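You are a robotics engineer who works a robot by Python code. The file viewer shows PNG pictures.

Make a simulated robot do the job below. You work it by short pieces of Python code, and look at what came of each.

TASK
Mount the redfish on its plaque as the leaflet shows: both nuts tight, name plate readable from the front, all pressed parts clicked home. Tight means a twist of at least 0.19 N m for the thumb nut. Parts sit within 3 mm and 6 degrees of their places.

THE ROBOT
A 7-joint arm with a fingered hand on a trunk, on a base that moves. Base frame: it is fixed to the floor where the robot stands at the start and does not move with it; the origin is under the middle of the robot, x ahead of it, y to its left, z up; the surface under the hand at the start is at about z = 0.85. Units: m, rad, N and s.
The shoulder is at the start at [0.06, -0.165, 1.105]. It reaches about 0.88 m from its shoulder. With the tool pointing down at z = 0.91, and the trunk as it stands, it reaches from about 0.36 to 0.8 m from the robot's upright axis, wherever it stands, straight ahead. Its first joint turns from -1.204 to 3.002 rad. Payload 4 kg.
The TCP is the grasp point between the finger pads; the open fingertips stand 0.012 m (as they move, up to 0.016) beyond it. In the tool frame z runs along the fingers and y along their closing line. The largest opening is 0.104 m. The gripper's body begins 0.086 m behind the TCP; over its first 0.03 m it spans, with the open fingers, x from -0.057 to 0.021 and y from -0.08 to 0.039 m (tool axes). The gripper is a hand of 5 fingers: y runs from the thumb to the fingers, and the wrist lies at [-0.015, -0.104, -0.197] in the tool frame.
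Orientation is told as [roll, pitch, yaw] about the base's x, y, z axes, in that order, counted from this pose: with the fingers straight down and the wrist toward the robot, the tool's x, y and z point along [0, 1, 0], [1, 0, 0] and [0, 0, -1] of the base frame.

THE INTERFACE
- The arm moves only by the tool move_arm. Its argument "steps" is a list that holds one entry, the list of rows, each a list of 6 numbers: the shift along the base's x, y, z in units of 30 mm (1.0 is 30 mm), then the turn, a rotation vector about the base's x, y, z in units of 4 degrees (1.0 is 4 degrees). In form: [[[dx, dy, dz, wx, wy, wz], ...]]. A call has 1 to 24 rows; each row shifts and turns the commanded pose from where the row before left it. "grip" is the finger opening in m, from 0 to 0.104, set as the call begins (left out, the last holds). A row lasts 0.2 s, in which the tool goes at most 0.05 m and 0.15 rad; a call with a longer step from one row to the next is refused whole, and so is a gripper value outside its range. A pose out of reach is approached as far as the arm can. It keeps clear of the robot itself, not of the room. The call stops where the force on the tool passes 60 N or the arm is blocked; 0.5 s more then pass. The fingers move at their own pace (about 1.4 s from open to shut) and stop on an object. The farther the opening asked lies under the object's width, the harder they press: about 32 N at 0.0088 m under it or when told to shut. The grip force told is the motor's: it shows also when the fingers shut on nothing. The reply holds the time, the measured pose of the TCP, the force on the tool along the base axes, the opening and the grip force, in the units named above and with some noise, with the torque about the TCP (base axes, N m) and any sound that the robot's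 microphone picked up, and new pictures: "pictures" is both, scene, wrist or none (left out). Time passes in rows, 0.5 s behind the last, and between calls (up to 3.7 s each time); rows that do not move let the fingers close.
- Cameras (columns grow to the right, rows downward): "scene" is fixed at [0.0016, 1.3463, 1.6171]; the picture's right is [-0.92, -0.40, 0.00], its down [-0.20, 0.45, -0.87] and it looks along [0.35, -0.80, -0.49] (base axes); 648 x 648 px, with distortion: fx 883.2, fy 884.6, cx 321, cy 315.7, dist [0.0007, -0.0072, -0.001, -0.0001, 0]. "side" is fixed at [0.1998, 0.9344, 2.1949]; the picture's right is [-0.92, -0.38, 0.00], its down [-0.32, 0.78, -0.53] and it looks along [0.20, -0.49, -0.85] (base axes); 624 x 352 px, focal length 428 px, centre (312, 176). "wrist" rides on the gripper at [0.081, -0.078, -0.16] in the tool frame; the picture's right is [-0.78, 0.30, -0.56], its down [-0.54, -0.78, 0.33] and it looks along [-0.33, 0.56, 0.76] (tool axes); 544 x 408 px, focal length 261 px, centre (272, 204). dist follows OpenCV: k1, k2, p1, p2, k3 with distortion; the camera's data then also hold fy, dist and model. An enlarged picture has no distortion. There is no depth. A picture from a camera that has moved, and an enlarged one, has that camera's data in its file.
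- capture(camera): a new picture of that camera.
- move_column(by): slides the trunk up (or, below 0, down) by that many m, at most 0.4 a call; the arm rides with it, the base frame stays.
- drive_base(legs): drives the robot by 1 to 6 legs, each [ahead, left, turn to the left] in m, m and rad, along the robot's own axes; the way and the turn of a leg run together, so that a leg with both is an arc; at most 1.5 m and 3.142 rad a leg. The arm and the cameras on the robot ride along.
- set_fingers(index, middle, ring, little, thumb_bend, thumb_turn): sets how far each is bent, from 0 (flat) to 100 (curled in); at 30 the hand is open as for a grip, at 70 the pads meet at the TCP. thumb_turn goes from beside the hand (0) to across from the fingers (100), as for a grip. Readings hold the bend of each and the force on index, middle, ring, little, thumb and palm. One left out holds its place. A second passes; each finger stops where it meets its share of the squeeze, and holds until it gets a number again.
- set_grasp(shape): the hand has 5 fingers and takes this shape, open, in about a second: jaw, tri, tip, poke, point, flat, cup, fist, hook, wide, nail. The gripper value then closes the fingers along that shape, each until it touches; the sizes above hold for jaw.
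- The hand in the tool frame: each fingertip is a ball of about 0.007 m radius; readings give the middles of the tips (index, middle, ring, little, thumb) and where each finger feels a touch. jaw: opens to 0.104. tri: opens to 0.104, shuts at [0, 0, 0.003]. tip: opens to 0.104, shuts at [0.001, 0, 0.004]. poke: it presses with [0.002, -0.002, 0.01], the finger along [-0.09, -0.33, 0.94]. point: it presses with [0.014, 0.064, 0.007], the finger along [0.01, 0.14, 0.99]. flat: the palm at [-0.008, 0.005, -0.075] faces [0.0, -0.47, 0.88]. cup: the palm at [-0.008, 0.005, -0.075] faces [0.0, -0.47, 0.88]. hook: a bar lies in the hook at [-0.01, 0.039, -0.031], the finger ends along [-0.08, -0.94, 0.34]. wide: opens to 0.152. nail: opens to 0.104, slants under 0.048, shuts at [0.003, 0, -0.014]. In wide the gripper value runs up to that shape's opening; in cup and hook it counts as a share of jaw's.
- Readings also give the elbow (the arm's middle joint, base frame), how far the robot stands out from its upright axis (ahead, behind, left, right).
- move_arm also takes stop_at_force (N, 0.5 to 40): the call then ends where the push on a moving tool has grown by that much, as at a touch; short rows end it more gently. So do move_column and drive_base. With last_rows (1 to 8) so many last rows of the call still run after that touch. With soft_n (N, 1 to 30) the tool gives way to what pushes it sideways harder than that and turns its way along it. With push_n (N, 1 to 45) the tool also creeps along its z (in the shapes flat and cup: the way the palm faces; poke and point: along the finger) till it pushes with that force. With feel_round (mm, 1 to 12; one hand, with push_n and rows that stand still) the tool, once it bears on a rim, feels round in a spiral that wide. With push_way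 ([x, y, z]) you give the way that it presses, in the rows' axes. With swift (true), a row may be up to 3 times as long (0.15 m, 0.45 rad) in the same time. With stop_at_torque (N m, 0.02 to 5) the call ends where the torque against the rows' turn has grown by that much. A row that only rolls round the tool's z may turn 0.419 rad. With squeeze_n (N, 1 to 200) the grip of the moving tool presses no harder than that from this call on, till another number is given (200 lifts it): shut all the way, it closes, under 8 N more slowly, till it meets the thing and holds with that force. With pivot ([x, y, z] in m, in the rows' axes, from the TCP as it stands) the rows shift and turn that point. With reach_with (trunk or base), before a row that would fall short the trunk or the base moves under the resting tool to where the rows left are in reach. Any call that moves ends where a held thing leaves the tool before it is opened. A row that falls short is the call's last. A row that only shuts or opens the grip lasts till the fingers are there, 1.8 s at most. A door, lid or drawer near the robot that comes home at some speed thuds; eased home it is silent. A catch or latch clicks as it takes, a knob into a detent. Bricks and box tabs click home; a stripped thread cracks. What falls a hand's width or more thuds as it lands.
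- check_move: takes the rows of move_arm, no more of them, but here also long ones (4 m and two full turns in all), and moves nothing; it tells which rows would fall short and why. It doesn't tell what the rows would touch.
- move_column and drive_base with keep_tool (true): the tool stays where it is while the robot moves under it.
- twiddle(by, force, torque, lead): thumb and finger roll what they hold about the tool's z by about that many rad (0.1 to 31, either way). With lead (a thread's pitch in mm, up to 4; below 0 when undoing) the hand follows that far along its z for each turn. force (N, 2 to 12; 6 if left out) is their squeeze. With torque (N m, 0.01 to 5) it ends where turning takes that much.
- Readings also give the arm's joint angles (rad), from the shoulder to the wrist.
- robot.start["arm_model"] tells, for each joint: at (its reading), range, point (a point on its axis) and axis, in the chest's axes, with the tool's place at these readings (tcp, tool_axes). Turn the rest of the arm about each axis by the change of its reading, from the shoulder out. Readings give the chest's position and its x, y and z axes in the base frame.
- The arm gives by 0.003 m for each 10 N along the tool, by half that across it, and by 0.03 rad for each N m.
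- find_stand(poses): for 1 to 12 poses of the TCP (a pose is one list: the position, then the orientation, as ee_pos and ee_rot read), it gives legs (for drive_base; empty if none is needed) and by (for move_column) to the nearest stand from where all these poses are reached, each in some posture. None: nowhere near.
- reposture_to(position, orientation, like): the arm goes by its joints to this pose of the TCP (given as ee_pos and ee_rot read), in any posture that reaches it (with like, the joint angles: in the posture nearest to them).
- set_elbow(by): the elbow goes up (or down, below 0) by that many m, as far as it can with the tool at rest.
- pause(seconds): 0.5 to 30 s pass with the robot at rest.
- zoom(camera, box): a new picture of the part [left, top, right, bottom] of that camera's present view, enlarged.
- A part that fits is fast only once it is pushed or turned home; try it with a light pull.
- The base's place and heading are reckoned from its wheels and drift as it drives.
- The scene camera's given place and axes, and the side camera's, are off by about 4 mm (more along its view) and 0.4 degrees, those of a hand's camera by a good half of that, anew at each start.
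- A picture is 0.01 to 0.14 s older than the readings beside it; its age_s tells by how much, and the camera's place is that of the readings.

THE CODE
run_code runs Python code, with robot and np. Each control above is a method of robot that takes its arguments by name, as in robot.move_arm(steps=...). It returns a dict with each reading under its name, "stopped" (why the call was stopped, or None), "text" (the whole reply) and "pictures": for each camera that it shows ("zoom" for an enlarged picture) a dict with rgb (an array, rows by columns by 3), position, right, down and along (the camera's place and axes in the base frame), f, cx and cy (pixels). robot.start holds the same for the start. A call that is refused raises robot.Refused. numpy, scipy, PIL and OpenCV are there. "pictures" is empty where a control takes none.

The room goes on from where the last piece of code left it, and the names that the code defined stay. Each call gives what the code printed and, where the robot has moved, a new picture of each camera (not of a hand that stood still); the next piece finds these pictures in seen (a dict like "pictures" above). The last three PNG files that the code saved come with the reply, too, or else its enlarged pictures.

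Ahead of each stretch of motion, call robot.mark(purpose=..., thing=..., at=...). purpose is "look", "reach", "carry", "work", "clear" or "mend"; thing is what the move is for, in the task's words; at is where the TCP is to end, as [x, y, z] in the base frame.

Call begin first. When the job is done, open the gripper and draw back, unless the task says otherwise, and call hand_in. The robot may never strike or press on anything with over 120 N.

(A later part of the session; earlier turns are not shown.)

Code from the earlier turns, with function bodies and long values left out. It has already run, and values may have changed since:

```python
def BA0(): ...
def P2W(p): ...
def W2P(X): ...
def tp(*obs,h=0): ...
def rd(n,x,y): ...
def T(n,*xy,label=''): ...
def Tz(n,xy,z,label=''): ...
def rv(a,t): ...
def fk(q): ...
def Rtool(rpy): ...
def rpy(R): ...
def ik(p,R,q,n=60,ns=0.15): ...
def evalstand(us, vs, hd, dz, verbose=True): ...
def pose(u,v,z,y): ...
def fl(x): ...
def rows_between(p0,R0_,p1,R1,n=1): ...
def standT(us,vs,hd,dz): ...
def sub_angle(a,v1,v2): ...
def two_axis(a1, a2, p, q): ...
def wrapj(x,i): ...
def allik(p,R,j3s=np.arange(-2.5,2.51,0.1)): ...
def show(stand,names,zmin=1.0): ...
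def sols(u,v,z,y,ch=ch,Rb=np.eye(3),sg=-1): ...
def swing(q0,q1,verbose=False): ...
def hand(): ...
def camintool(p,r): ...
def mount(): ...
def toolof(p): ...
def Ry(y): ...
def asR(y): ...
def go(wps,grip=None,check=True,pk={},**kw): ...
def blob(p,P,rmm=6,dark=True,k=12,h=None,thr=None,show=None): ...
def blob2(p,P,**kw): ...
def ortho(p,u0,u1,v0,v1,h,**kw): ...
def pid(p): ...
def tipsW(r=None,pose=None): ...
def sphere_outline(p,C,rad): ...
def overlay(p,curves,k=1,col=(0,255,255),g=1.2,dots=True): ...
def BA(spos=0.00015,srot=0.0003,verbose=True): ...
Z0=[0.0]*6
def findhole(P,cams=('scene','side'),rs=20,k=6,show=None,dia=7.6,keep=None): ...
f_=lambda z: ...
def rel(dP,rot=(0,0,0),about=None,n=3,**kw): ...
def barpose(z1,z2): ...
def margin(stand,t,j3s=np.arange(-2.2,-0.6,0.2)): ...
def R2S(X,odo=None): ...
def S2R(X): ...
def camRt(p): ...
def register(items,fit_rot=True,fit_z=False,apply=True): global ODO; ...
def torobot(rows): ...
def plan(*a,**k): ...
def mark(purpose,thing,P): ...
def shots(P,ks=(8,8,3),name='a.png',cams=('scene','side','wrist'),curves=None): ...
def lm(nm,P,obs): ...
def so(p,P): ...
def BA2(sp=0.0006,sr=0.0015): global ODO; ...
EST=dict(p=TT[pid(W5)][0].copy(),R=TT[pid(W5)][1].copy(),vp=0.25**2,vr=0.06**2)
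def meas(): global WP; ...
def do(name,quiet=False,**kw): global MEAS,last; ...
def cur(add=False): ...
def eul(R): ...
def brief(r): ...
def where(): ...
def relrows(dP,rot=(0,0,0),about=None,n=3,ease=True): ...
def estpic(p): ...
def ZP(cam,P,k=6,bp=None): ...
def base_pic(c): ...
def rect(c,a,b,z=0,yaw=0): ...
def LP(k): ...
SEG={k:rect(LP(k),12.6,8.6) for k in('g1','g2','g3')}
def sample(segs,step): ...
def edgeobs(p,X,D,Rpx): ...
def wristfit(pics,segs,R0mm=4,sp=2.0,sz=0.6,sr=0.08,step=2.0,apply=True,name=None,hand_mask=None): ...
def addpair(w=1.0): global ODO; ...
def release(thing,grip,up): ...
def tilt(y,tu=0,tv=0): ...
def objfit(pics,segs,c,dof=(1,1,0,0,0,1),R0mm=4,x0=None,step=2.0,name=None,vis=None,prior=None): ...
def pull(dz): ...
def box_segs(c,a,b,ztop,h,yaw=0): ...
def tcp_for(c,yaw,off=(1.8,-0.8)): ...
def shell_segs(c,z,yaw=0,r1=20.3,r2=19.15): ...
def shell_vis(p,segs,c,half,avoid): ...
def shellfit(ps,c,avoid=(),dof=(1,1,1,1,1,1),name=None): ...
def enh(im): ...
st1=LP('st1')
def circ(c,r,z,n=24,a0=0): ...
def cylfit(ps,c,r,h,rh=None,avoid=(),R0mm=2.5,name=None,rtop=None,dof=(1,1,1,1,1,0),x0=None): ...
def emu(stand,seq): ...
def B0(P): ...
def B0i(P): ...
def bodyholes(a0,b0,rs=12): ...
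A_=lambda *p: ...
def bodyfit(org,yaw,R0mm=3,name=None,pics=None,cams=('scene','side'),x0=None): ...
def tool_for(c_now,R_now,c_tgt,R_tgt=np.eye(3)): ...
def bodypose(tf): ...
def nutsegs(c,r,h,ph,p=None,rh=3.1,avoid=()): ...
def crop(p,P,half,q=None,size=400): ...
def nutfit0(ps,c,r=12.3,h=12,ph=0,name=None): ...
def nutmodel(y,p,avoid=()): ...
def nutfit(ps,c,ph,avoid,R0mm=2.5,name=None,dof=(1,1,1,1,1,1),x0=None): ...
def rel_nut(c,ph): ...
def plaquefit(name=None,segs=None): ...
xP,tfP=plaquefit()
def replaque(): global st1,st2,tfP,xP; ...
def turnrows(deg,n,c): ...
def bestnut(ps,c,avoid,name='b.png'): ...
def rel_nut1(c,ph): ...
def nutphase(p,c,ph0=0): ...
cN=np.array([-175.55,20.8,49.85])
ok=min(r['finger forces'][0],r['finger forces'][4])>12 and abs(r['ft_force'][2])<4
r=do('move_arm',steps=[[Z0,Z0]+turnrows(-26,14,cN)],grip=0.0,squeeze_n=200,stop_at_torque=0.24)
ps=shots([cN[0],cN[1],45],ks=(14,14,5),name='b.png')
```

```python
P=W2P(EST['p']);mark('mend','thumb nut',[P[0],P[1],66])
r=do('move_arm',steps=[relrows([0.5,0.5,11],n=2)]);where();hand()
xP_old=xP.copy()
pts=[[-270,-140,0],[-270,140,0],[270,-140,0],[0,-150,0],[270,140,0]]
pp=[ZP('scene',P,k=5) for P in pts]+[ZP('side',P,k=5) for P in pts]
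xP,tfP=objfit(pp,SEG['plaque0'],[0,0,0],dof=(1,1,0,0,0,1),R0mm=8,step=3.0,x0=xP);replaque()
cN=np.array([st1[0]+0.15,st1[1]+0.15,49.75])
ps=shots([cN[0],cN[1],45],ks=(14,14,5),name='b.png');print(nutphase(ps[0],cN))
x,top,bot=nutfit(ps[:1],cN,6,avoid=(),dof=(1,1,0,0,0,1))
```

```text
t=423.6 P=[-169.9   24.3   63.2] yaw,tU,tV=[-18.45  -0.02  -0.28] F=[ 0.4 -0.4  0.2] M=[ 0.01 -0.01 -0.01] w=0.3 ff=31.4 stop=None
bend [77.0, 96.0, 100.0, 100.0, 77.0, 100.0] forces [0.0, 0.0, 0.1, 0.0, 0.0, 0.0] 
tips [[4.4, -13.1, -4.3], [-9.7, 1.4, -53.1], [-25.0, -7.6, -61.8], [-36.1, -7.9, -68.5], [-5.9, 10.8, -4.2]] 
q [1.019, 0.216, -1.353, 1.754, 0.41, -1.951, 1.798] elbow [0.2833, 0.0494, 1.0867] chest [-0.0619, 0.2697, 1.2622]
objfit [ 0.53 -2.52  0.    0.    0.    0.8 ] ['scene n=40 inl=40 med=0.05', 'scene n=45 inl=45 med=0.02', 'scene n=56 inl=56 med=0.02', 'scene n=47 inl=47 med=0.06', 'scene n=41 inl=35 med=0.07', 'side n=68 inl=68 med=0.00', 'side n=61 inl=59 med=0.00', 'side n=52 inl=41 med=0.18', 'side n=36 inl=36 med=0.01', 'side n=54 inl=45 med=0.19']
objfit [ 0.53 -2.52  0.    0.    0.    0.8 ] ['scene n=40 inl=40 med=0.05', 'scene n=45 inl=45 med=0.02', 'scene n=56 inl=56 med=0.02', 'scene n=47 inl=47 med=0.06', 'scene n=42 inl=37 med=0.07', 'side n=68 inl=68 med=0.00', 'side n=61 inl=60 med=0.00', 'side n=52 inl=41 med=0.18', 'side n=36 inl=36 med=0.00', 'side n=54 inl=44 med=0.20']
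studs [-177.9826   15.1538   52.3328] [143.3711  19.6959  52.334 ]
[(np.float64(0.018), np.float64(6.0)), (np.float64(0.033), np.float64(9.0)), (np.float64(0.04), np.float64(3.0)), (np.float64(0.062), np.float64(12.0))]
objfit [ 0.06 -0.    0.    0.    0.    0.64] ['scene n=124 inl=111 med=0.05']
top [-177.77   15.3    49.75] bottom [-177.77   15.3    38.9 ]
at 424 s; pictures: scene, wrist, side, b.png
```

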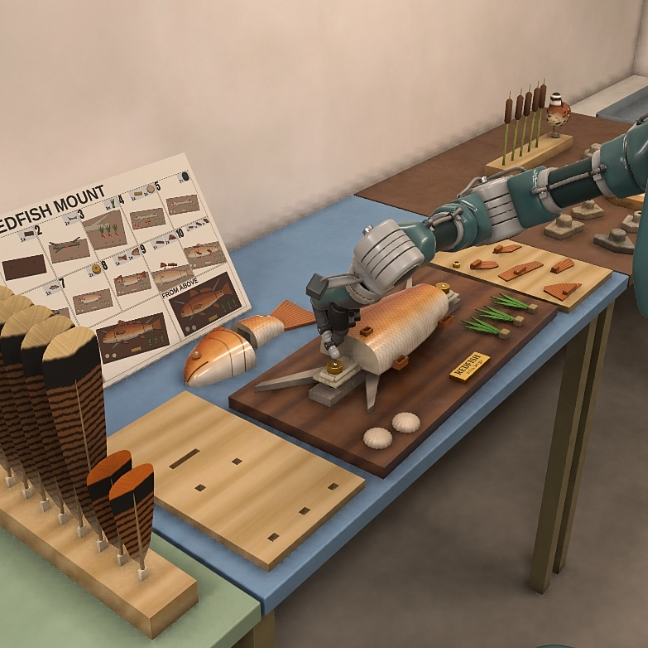

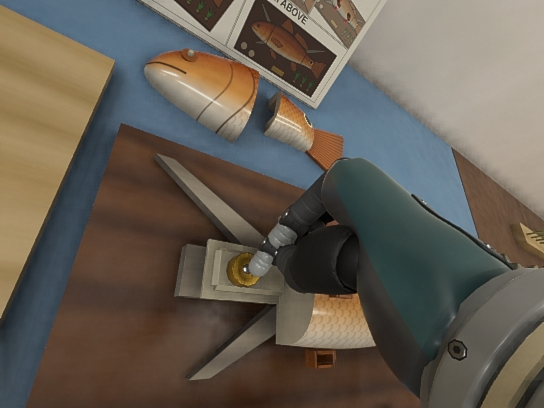

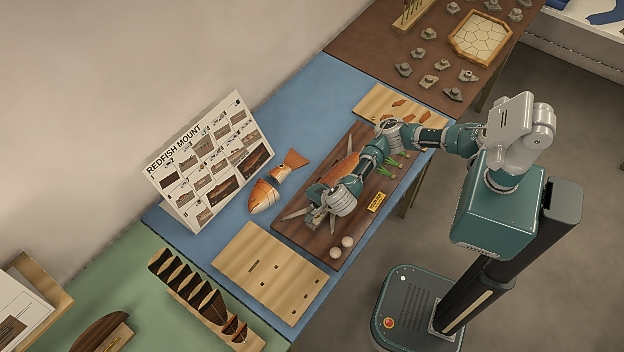

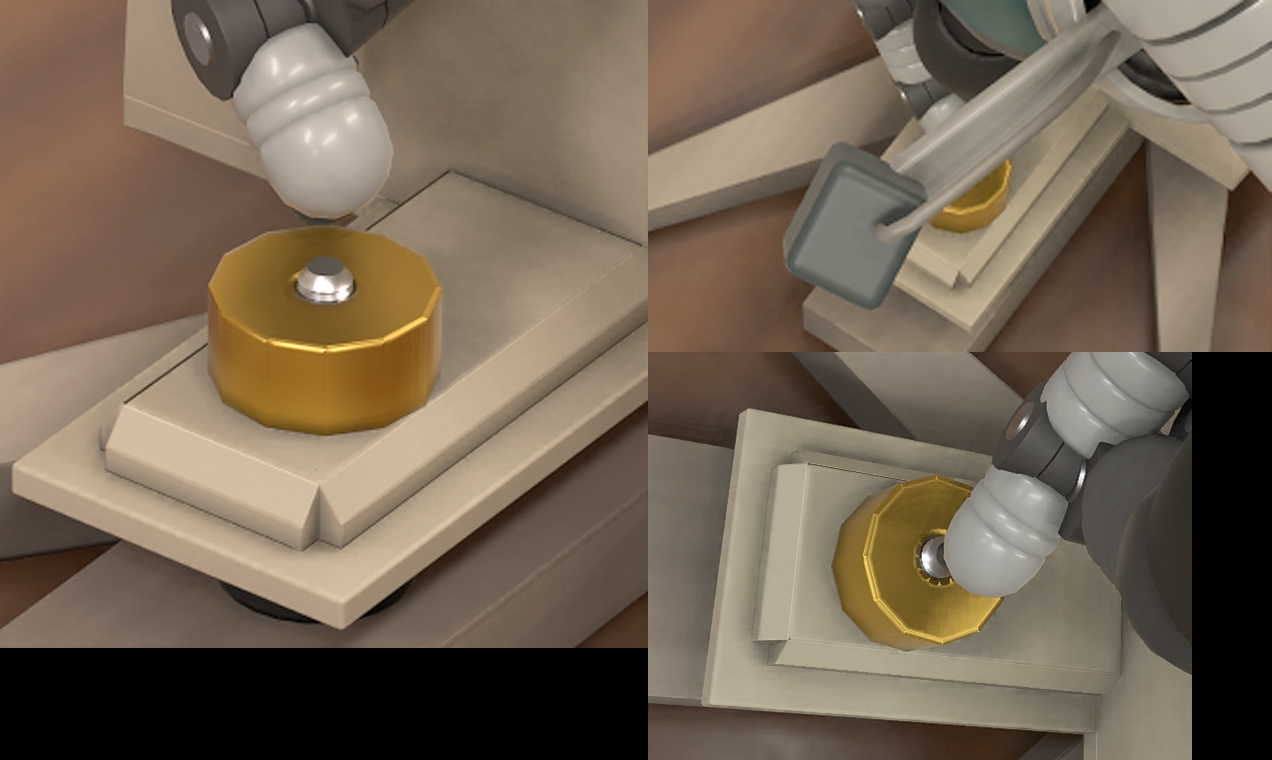

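```python
cN=np.array([-177.8,15.3,49.75]);phA=6.6
h1,h2,x,tfB=bodyfit(st1*[1,1,0]+[0,0,28],xP[5]-0.26,R0mm=2.5)
x_=rel_nut1(cN,phA)
yw=15.0;t=tcp_for(cN,yw,off=(-1.0,0.0));P=W2P(EST['p']);d=np.array([t[0],t[1],57.5])-P;print(d)
mark('mend','thumb nut',[t[0],t[1],50])
dy=yw-eul(EST['R'])[0]
rows=relrows([0,0,1],rot=(0,0,dy*0.2),n=2)+relrows([d[0],d[1],0],rot=(0,0,dy*0.8),n=4,ease=False)+relrows([0,0,d[2]-1],n=1)
r=do('move_arm',steps=[rows],grip=0.034,squeeze_n=19);where();hand()
x_=rel_nut1(cN,phA)
o=EST['R'].T@(P2W(cN)-EST['p'])*1000;print('nut in tool frame',o)
```

```text
objfit [-0.87  0.6   0.09  0.   -0.01  0.07] ['scene n=458 inl=433 med=0.14', 'scene n=268 inl=253 med=0.10', 'side n=297 inl=133 med=0.31', 'side n=133 inl=75 med=0.26']
bottom of holes [-178.85   15.56   28.06] [142.33  18.98  28.11] yaw 0.61
wristfit d= [-0.58  0.65  0.19  0.02 -0.05 -0.08] n=286 inl=245 med=0.18 mm
tool [-170.46   24.97   63.43] [-18.54   0.    -0.33]
[-8.303  -9.9272 -5.9343]
t=425.5 P=[-178.8   14.8   57.4] yaw,tU,tV=[15.12  0.21 -0.22] F=[-0.1 -0.  -0.3] M=[ 0.04 -0.01  0.  ] w=33.7 ff=0.1 stop=None
bend [56.0, 93.0, 95.0, 96.0, 58.0, 100.0] forces [0.0, 0.0, 0.0, 0.1, 0.0, 0.0] 
tips [[0.0, 24.5, 3.8], [-9.1, -4.2, -47.1], [-24.8, -7.1, -55.4], [-36.5, -9.0, -61.4], [-0.2, -24.8, 2.8]] 
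q [1.058, 0.382, -1.433, 1.904, 0.457, -1.559, 1.396] elbow [0.2757, -0.0033, 1.1038] chest [-0.062, 0.2694, 1.2624]
wristfit d= [-0.06 -0.37 -0.63  0.03 -0.01  0.05] n=281 inl=261 med=0.06 mm
tool [-178.89   14.44   56.73] [15.18  0.25 -0.23]
nut in tool frame [-1.2406  0.5233  6.983 ]
at 425 s; pictures: scene, wrist, side, a.png
```

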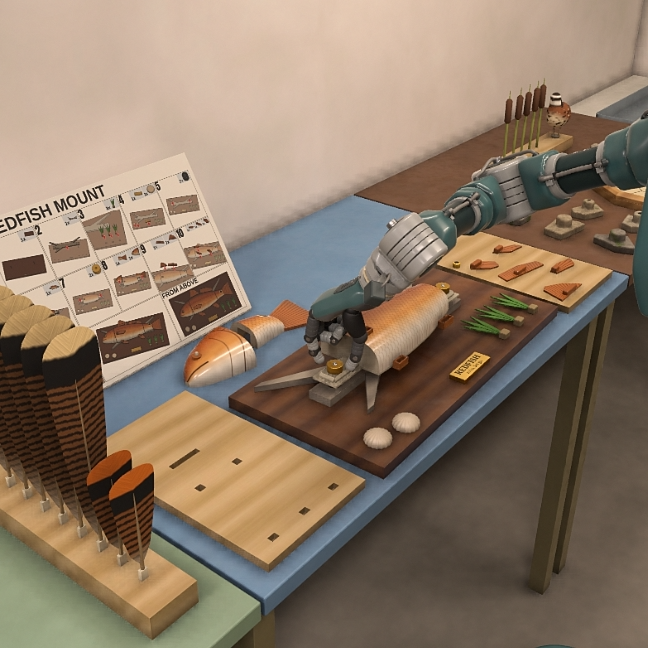

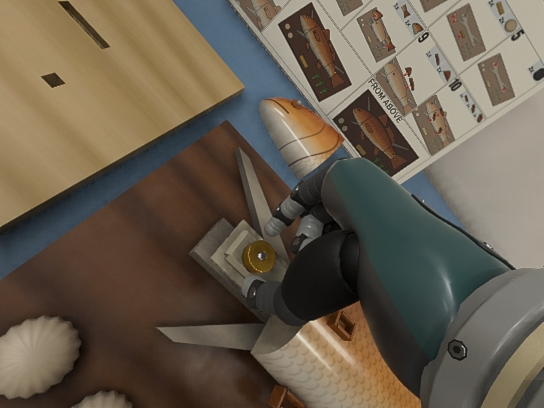

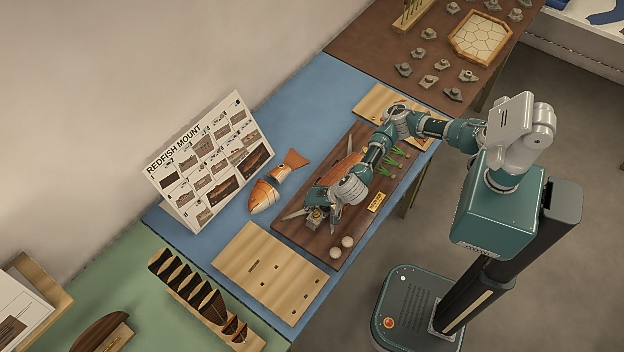

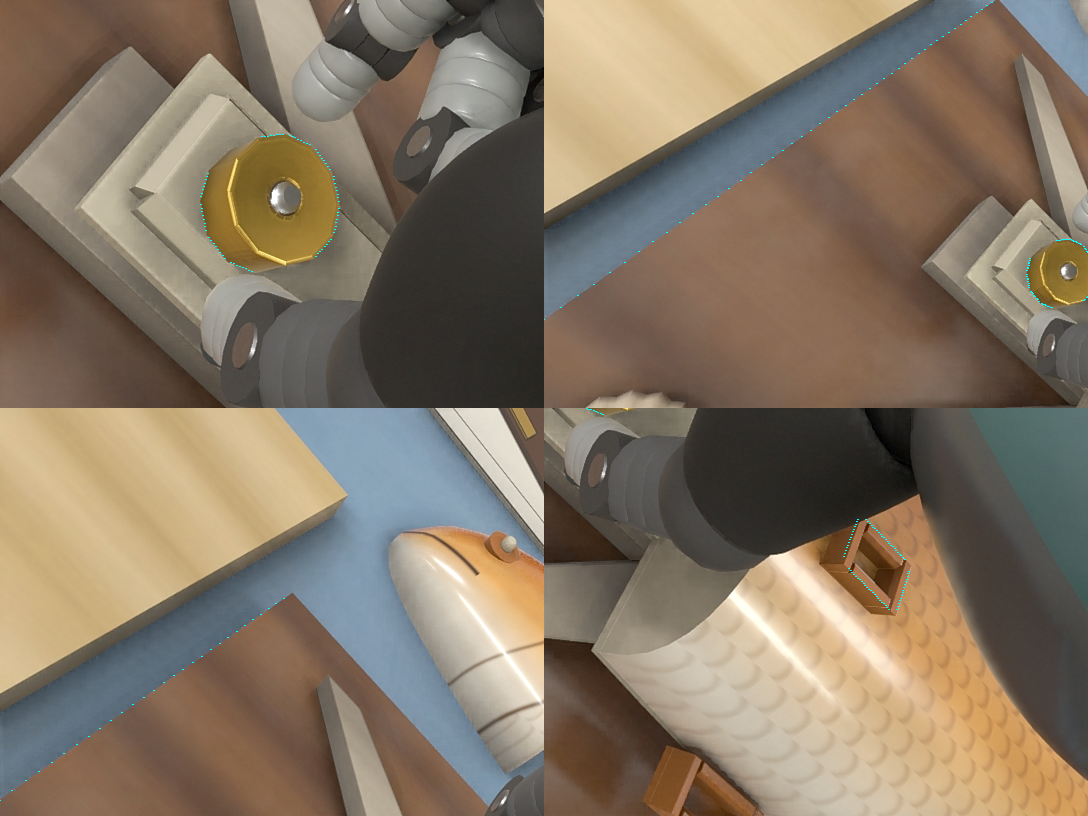

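```python
r=do('move_arm',steps=[relrows([0.3,0.5,-6.8],n=2)]);where()
x_=rel_nut1(cN,phA)
o=EST['R'].T@(P2W(cN)-EST['p'])*1000;print('nut in tool frame',o)
if -2.2<o[0]<0.2 and -0.8<o[2]<0.8:
    r=do('move_arm',steps=[[Z0]],grip=0.0,squeeze_n=19);hand()
ps=shots([cN[0],cN[1],45],ks=(14,14,5),name='b.png');print(nutphase(ps[0],cN))
```

```text
t=426.1 P=[-178.6   15.    50. ] yaw,tU,tV=[15.18  0.26 -0.18] F=[-0.6 -0.6  0.7] M=[ 0.01  0.01 -0.01] w=33.7 ff=0.1 stop=None
wristfit d= [-0.12  1.07  0.21  0.   -0.02 -0.1 ] n=278 inl=258 med=0.05 mm
tool [-178.69   16.04   50.21] [15.07  0.27 -0.21]
nut in tool frame [-0.6668 -0.9464  0.4607]
t=427.6 P=[-178.7   15.9   50.3] yaw,tU,tV=[15.16  0.28 -0.18] F=[-0.6 -0.6 -0.3] M=[ 0.03 -0.    0.06] w=18.3 ff=18.5 stop=None
   > mean force: [-0.13, 0.08, -0.02]
   > touch: [[-0.001, 0.0106, 0.0038], -, -, -, [-0.0007, -0.0125, 0.0033]]
bend [63.0, 96.0, 99.0, 100.0, 63.0, 100.0] forces [14.4, 0.1, 0.0, 0.0, 14.6, 0.0] 
tips [[0.5, 15.1, 3.7], [-8.8, -3.5, -52.2], [-24.7, -7.6, -60.9], [-35.2, -7.1, -68.0], [-1.2, -18.1, 3.2]] 
q [1.047, 0.382, -1.438, 1.892, 0.445, -1.545, 1.396] elbow [0.2728, -0.007, 1.0995] chest [-0.062, 0.2695, 1.2624]
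[(np.float64(0.014), np.float64(6.0)), (np.float64(0.033), np.float64(9.0)), (np.float64(0.041), np.float64(3.0)), (np.float64(0.072), np.float64(12.0))]
at 428 s; pictures: scene, wrist, side, a.png, b.png
```

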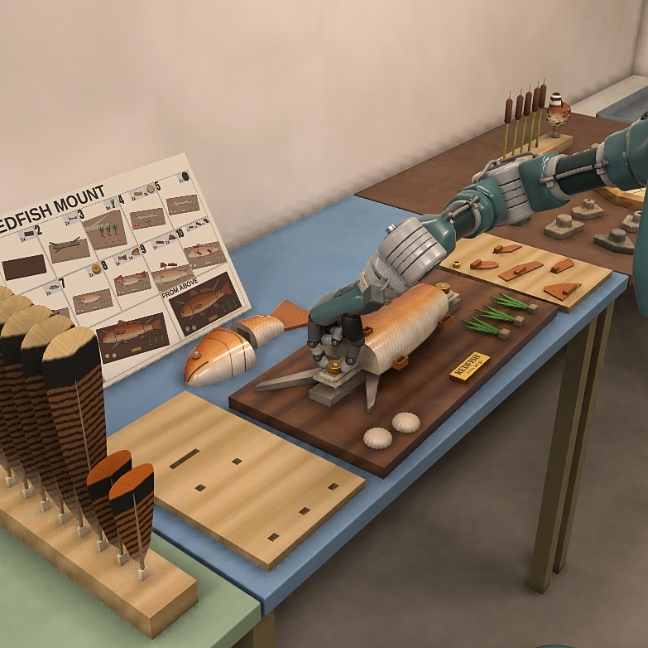

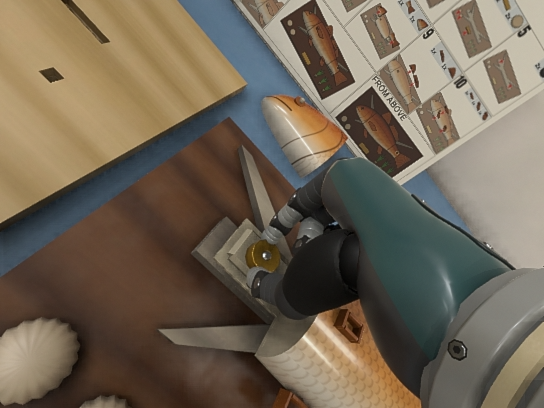

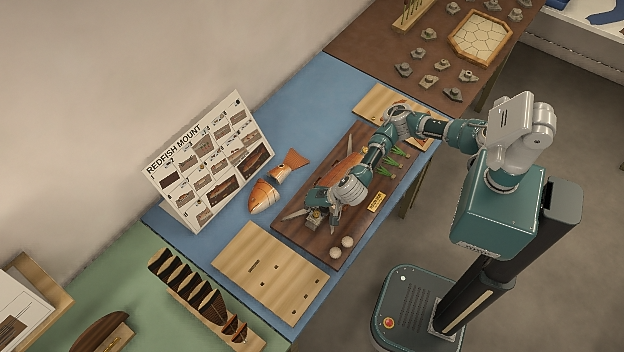

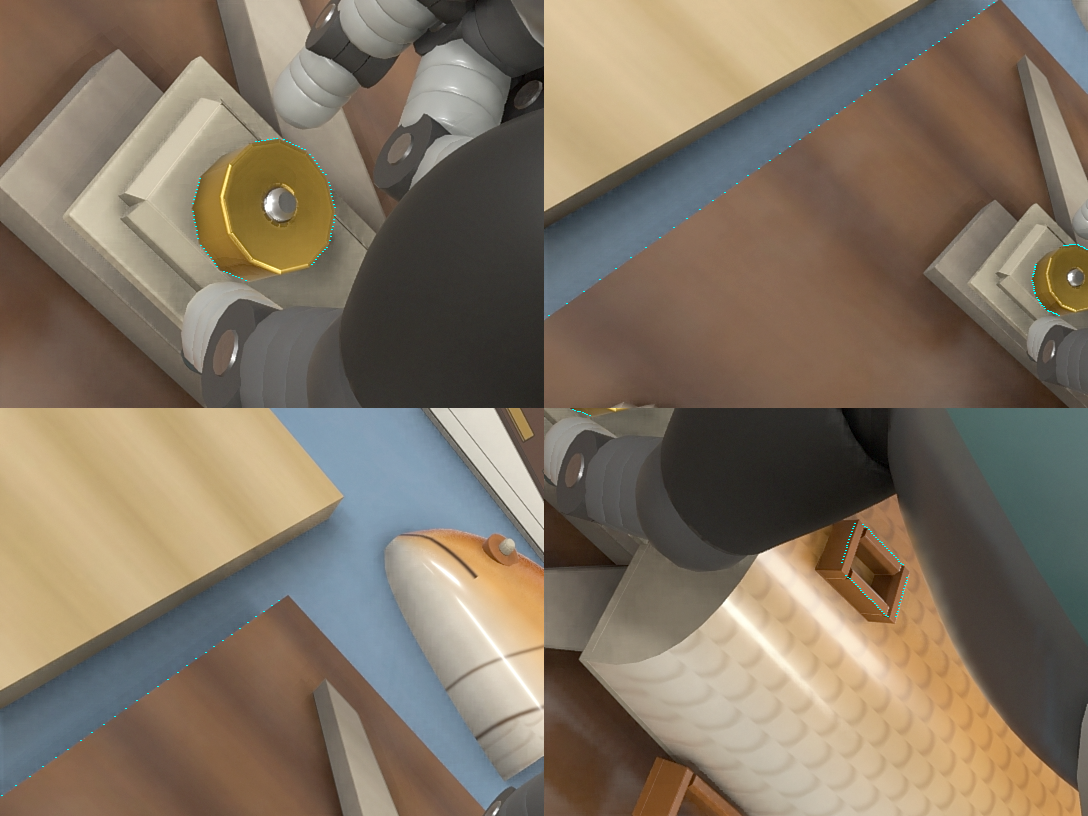

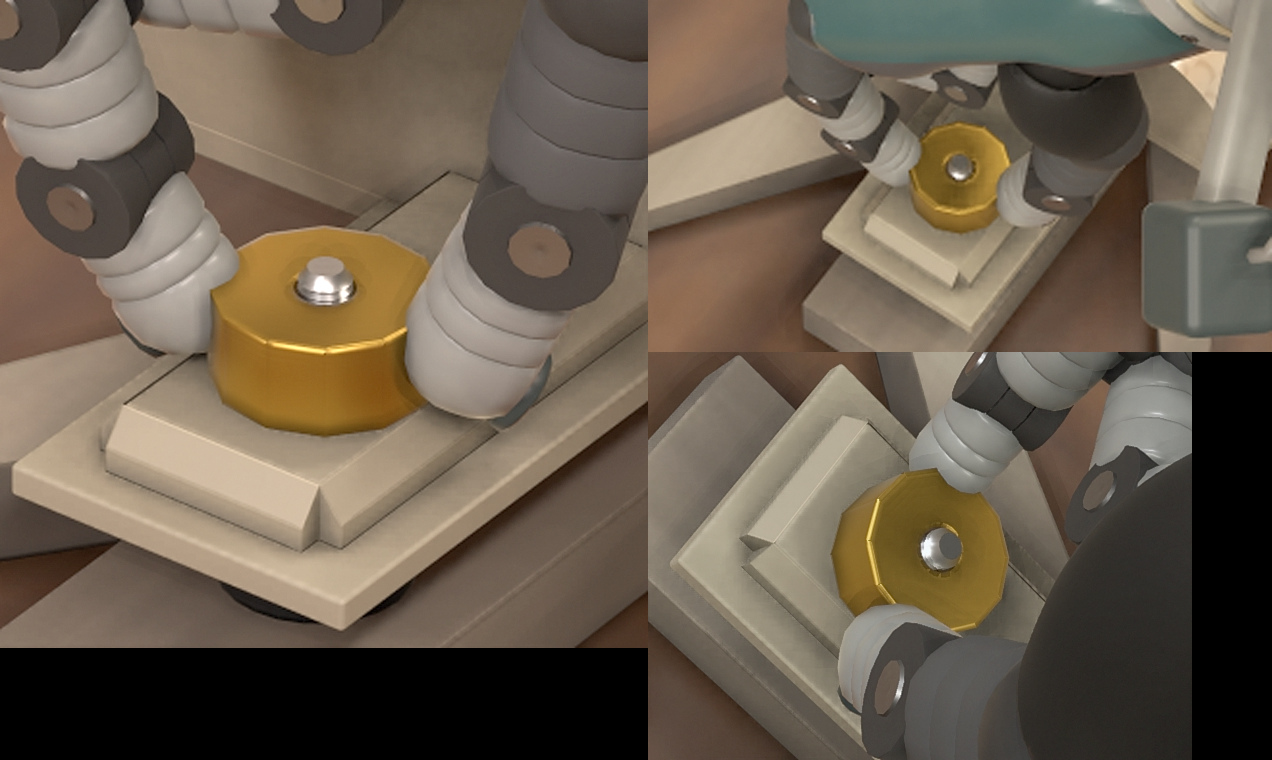

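```python
mark('work','thumb nut',W2P(EST['p']))
r=do('move_arm',steps=[turnrows(-11,5,cN)],stop_at_torque=0.21);where();hand();print([l for l in r['text'].split('\n') if 'heard' in l or 'moment' in l])
ps=shots([cN[0],cN[1],45],ks=(14,14,5),name='b.png');print(nutphase(ps[0],cN))
```

```text
t=429.0 P=[-178.7   16.    50.3] yaw,tU,tV=[ 4.28  0.27 -0.26] F=[-1.8 -2.3  0.3] M=[-0.07  0.02  0.12] w=16.5 ff=18.7 stop=None
   > touch: [[-0.0008, 0.0103, 0.0042], -, -, -, [-0.0012, -0.0123, 0.0029]]
bend [64.0, 100.0, 100.0, 100.0, 63.0, 100.0] forces [20.5, 0.0, 0.1, 0.0, 20.7, 0.0] 
tips [[1.2, 15.3, 4.1], [-8.6, -2.1, -59.3], [-24.2, -3.8, -65.1], [-36.6, -5.0, -70.3], [-3.3, -18.2, 3.4]] 
q [1.023, 0.321, -1.415, 1.854, 0.407, -1.686, 1.531] elbow [0.2726, 0.0151, 1.0902] chest [-0.0626, 0.2708, 1.2608]
['moment: [0.03, 0.06, 0.12]']
[(np.float64(0.019), np.float64(6.0)), (np.float64(0.033), np.float64(9.0)), (np.float64(0.05), np.float64(3.0)), (np.float64(0.062), np.float64(12.0))]
at 429 s; pictures: scene, wrist, side, b.png
```

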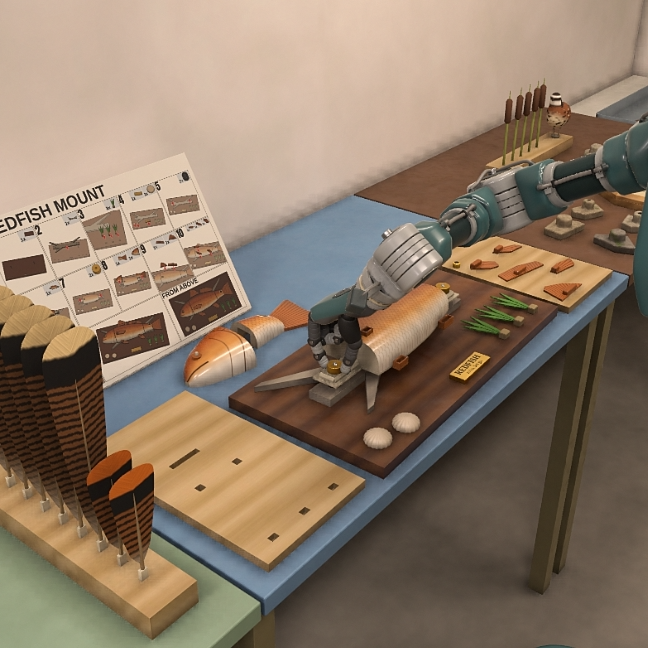

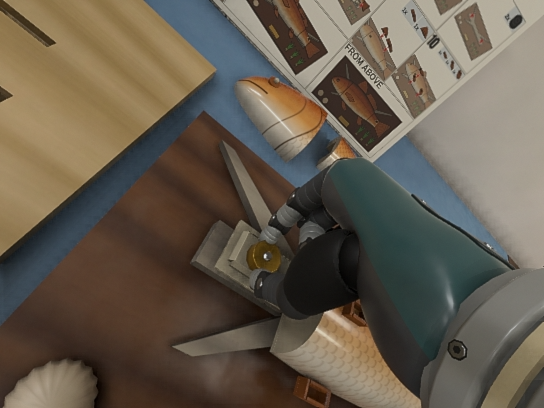

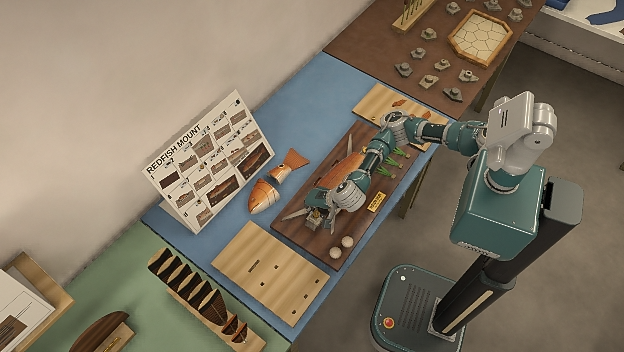

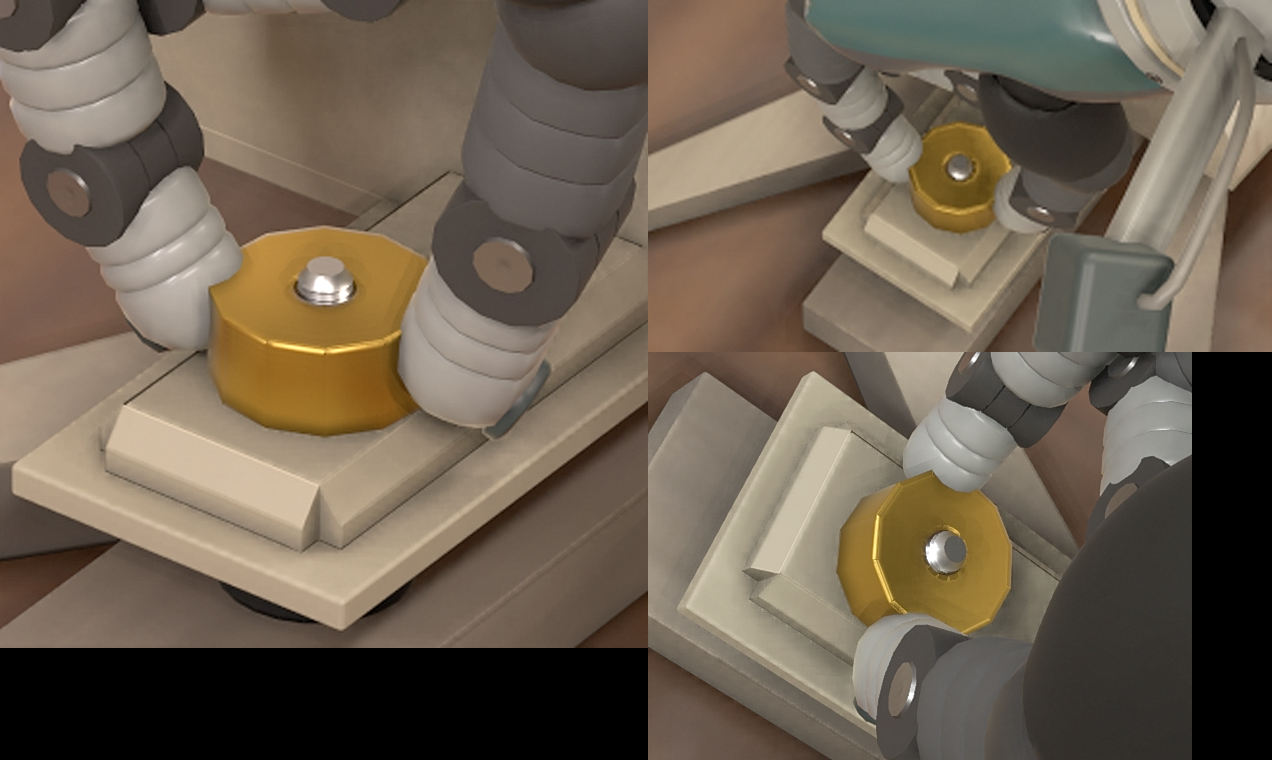

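```python
for i in range(2):
    r=do('pause',seconds=0.5);print(np.round(np.array(r['fingertips'])*1000,1)[[0,4]].tolist(),r['finger forces'],r['bend'],r['moment'])
print(r['text'])
```

```text
t=429.5 P=[-180.6   15.4   49.8] yaw,tU,tV=[ 4.45  0.22 -0.32] F=[-3.7 -1.8  0. ] M=[0.04 0.02 0.07] w=17.2 ff=18.6 stop=None
   > mean force: [-0.53, 3.87, 1.15]
   > touch: [[-0.0011, 0.0111, 0.0036], -, -, -, [0.0015, -0.0119, 0.0037]]
[[0.8, 13.8, 3.0], [4.2, -16.3, 2.6]] [16.5, 0.1, 0.0, 0.1, 15.8, 0.0] [64.0, 100.0, 100.0, 100.0, 63.0, 100.0] [0.01, -0.04, 0.07]
t=430.0 P=[-180.4   15.3   49.9] yaw,tU,tV=[ 4.37  0.29 -0.28] F=[-3.9 -1.4  0. ] M=[-0.    0.02  0.09] w=17.3 ff=18.9 stop=None
   > mean force: [0.32, 4.67, -0.08]
   > touch: [[-0.001, 0.01, 0.004], -, -, -, [0.0018, -0.0118, 0.0026]]
[[0.8, 13.8, 3.0], [4.2, -16.3, 2.6]] [16.1, 0.0, 0.0, 0.0, 16.0, 0.0] [64.0, 100.0, 100.0, 100.0, 63.0, 100.0] [0.02, 0.0, 0.09]
t: 430.0
ee_pos: [0.4379, 0.3271, 0.9189]
ee_rot: [-0.006, -0.005, -0.157]
ft_force: [-0.5, 4.1, 0.0]
mean force: [0.32, 4.67, -0.08]
moment: [0.02, 0.0, 0.09]
gripper_width: 0.0173
finger_force: 18.9
shape: tip
bend: [64.0, 100.0, 100.0, 100.0, 63.0, 100.0]
finger forces: [16.1, 0.0, 0.0, 0.0, 16.0, 0.0]
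fingertips: [[0.0008, 0.0138, 0.003], [-0.0086, -0.0021, -0.0593], [-0.0248, -0.0036, -0.0653], [-0.0366, -0.005, -0.0703], [0.0042, -0.0163, 0.0026]]
touch: [[-0.001, 0.01, 0.004], -, -, -, [0.0018, -0.0118, 0.0026]]
joint angles: [1.035, 0.319, -1.429, 1.854, 0.415, -1.682, 1.546]
elbow: [0.2757, 0.0151, 1.0959]
trunk travel left (down, up): [-0.756, 0.154]
robot x, y, heading: [-0.065, 0.2684, -0.008]
stands out: [0.546, 0.24, 0.24, 0.313]
chest position: [-0.062, 0.2716, 1.26]
chest axes: [[1.0, -0.0082, -0.0027], [0.0082, 1.0, 0.0005], [0.0027, -0.0005, 1.0]]
at 430 s; pictures: scene, wrist, side
```

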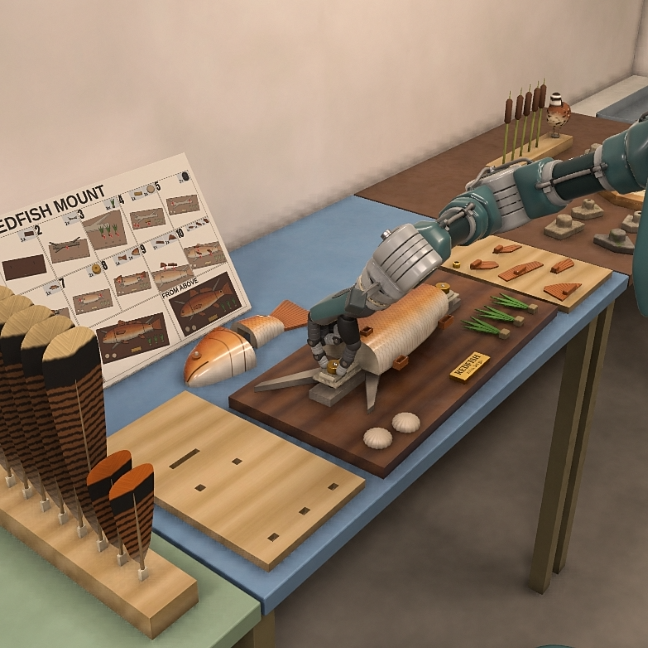

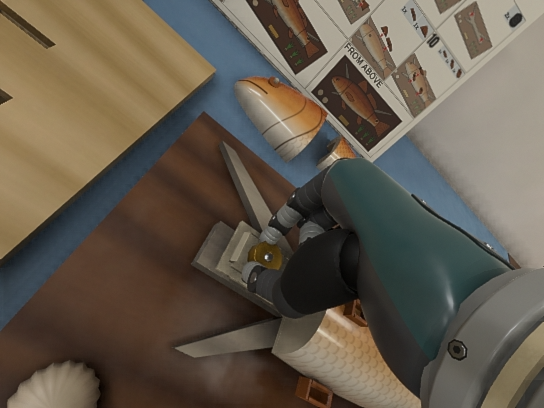

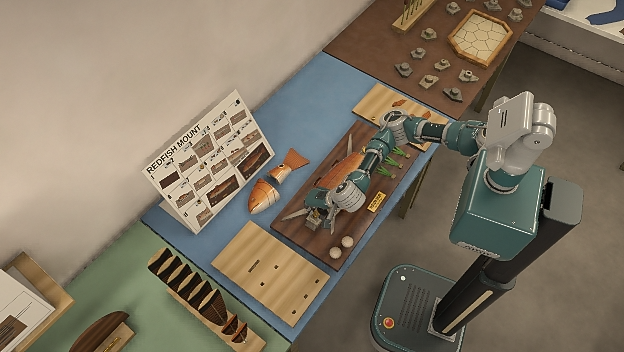

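```python
mark('mend','thumb nut',[cN[0]-0.9,cN[1],50])
r=do('move_arm',steps=[[Z0,Z0]+relrows([0,-0.6,-0.1],rot=(0,0,12.5),n=3)],grip=0.033);where();hand()
replaque();cN=np.array([st1[0]+0.18,st1[1]+0.15,49.75])
x_=rel_nut1(cN,phA)
o=EST['R'].T@(P2W(cN)-EST['p'])*1000;print('nut in tool frame',o)
ps=[ZP('scene',cN-[0,0,5],k=14)];print(nutphase(ps[0],cN))
```

```text
t=432.6 P=[-177.9   15.9   50.3] yaw,tU,tV=[16.52  0.14 -0.36] F=[ 0.1 -0.2  0.6] M=[-0.02 -0.   -0.02] w=32.4 ff=0.1 stop=None
bend [57.0, 93.0, 95.0, 96.0, 57.0, 100.0] forces [0.0, 0.0, 0.0, 0.0, 0.0, 0.0] 
tips [[-0.2, 22.0, 4.1], [-7.9, -3.3, -46.6], [-24.8, -7.3, -56.4], [-36.2, -8.2, -62.4], [-0.4, -25.0, 3.0]] 
q [1.051, 0.393, -1.438, 1.894, 0.454, -1.527, 1.374] elbow [0.2709, -0.0086, 1.103] chest [-0.0634, 0.2693, 1.2602]
objfit [ 0.55 -2.51  0.    0.    0.    0.8 ] ['scene n=40 inl=40 med=0.05', 'scene n=45 inl=45 med=0.02', 'scene n=56 inl=56 med=0.02', 'scene n=47 inl=47 med=0.06', 'scene n=33 inl=27 med=0.02', 'side n=68 inl=68 med=0.01', 'side n=61 inl=58 med=0.01', 'side n=71 inl=62 med=0.01', 'side n=36 inl=36 med=0.01', 'side n=75 inl=61 med=0.19']
studs [-177.9596   15.1637   52.3328] [143.3943  19.6997  52.334 ]
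wristfit d= [ 0.58  0.51 -0.26  0.   -0.03 -0.1 ] n=277 inl=257 med=0.05 mm
tool [-177.36   16.38   50.02] [16.43  0.14 -0.4 ]
nut in tool frame [ 0.708  -0.9005  0.2595]
[(np.float64(0.022), np.float64(6.0)), (np.float64(0.032), np.float64(9.0)), (np.float64(0.043), np.float64(3.0)), (np.float64(0.064), np.float64(12.0))]
at 433 s; pictures: scene, wrist, side, a.png
```

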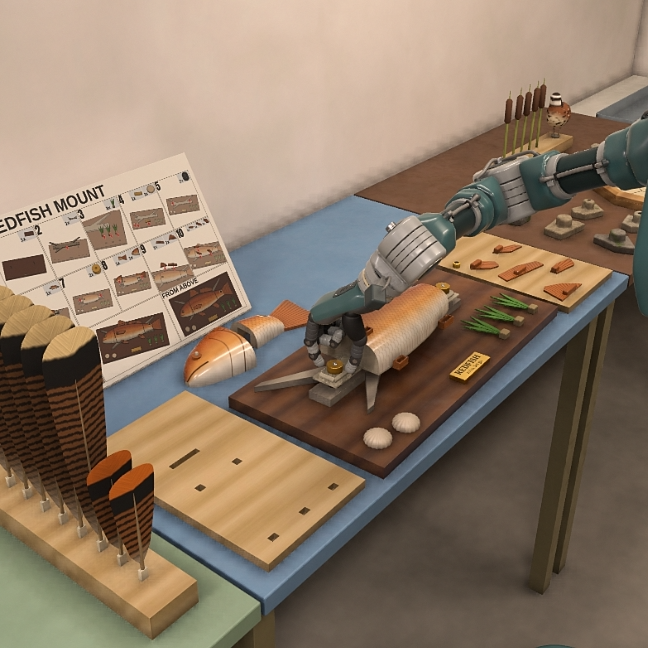

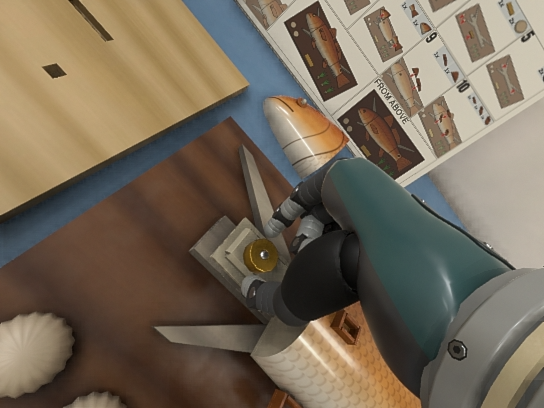

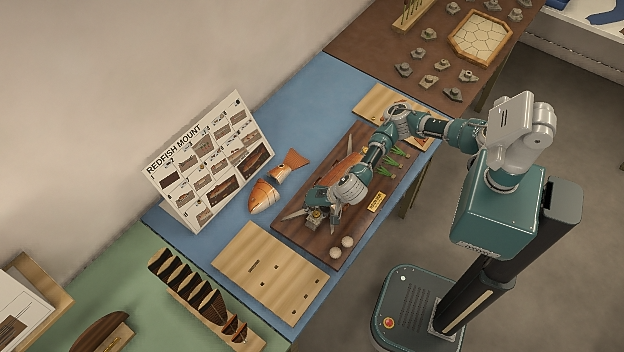

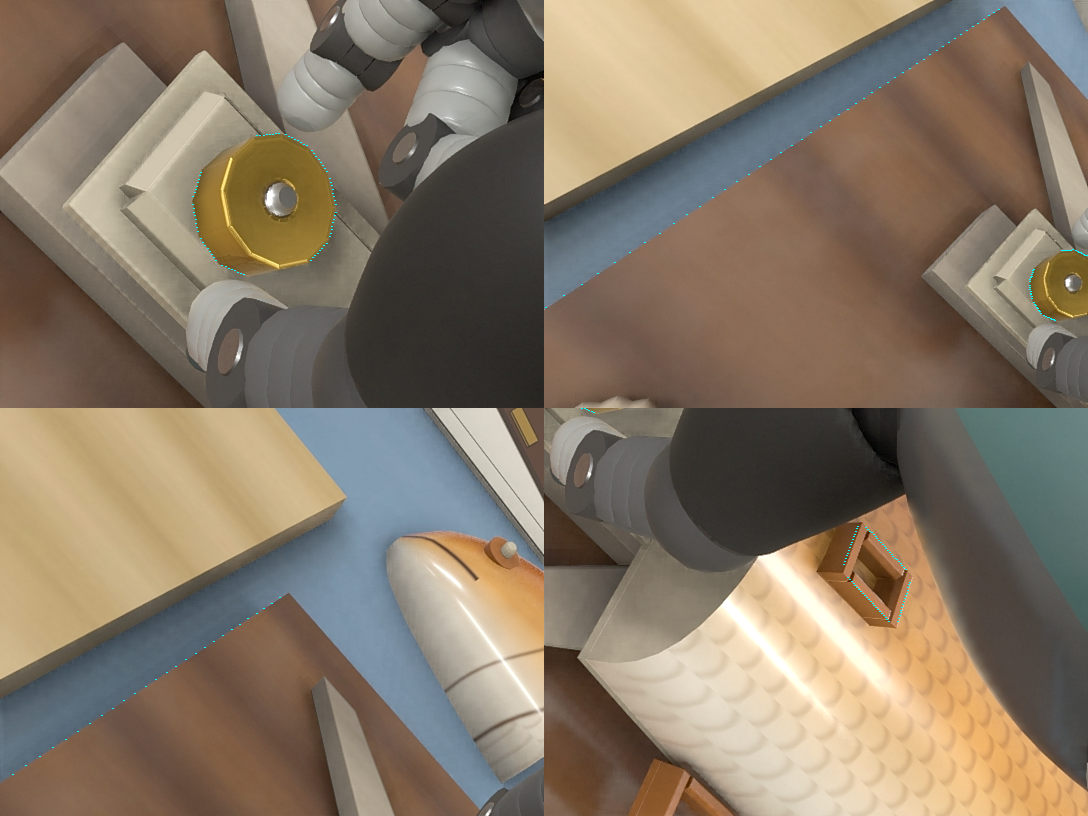

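```python
r=do('move_arm',steps=[relrows([-1.6,-1.3,-0.1],n=1)]);where()
x_=rel_nut1(cN,phA)
o=EST['R'].T@(P2W(cN)-EST['p'])*1000;print('nut in tool frame',o)
if -2.0<o[0]<-0.3 and -0.8<o[2]<0.7:
    r=do('move_arm',steps=[[Z0]],grip=0.0,squeeze_n=25);hand()
ps=shots([cN[0],cN[1],45],ks=(14,14,5),name='b.png');print(nutphase(ps[0],cN))
```

```text
t=433.1 P=[-179.    15.1   50. ] yaw,tU,tV=[16.44  0.13 -0.34] F=[ 0.3 -0.4 -0.2] M=[-0.03 -0.01  0.02] w=32.4 ff=0.0 stop=None
wristfit d= [-0.36  0.56  0.69  0.01 -0.   -0.07] n=277 inl=254 med=0.04 mm
tool [-179.36   15.67   50.73] [16.37  0.13 -0.34]
nut in tool frame [-1.4042 -0.7897  0.9874]
[(np.float64(0.026), np.float64(6.0)), (np.float64(0.039), np.float64(3.0)), (np.float64(0.04), np.float64(9.0)), (np.float64(0.058), np.float64(0.0))]
at 433 s; pictures: scene, wrist, side, a.png, b.png
```

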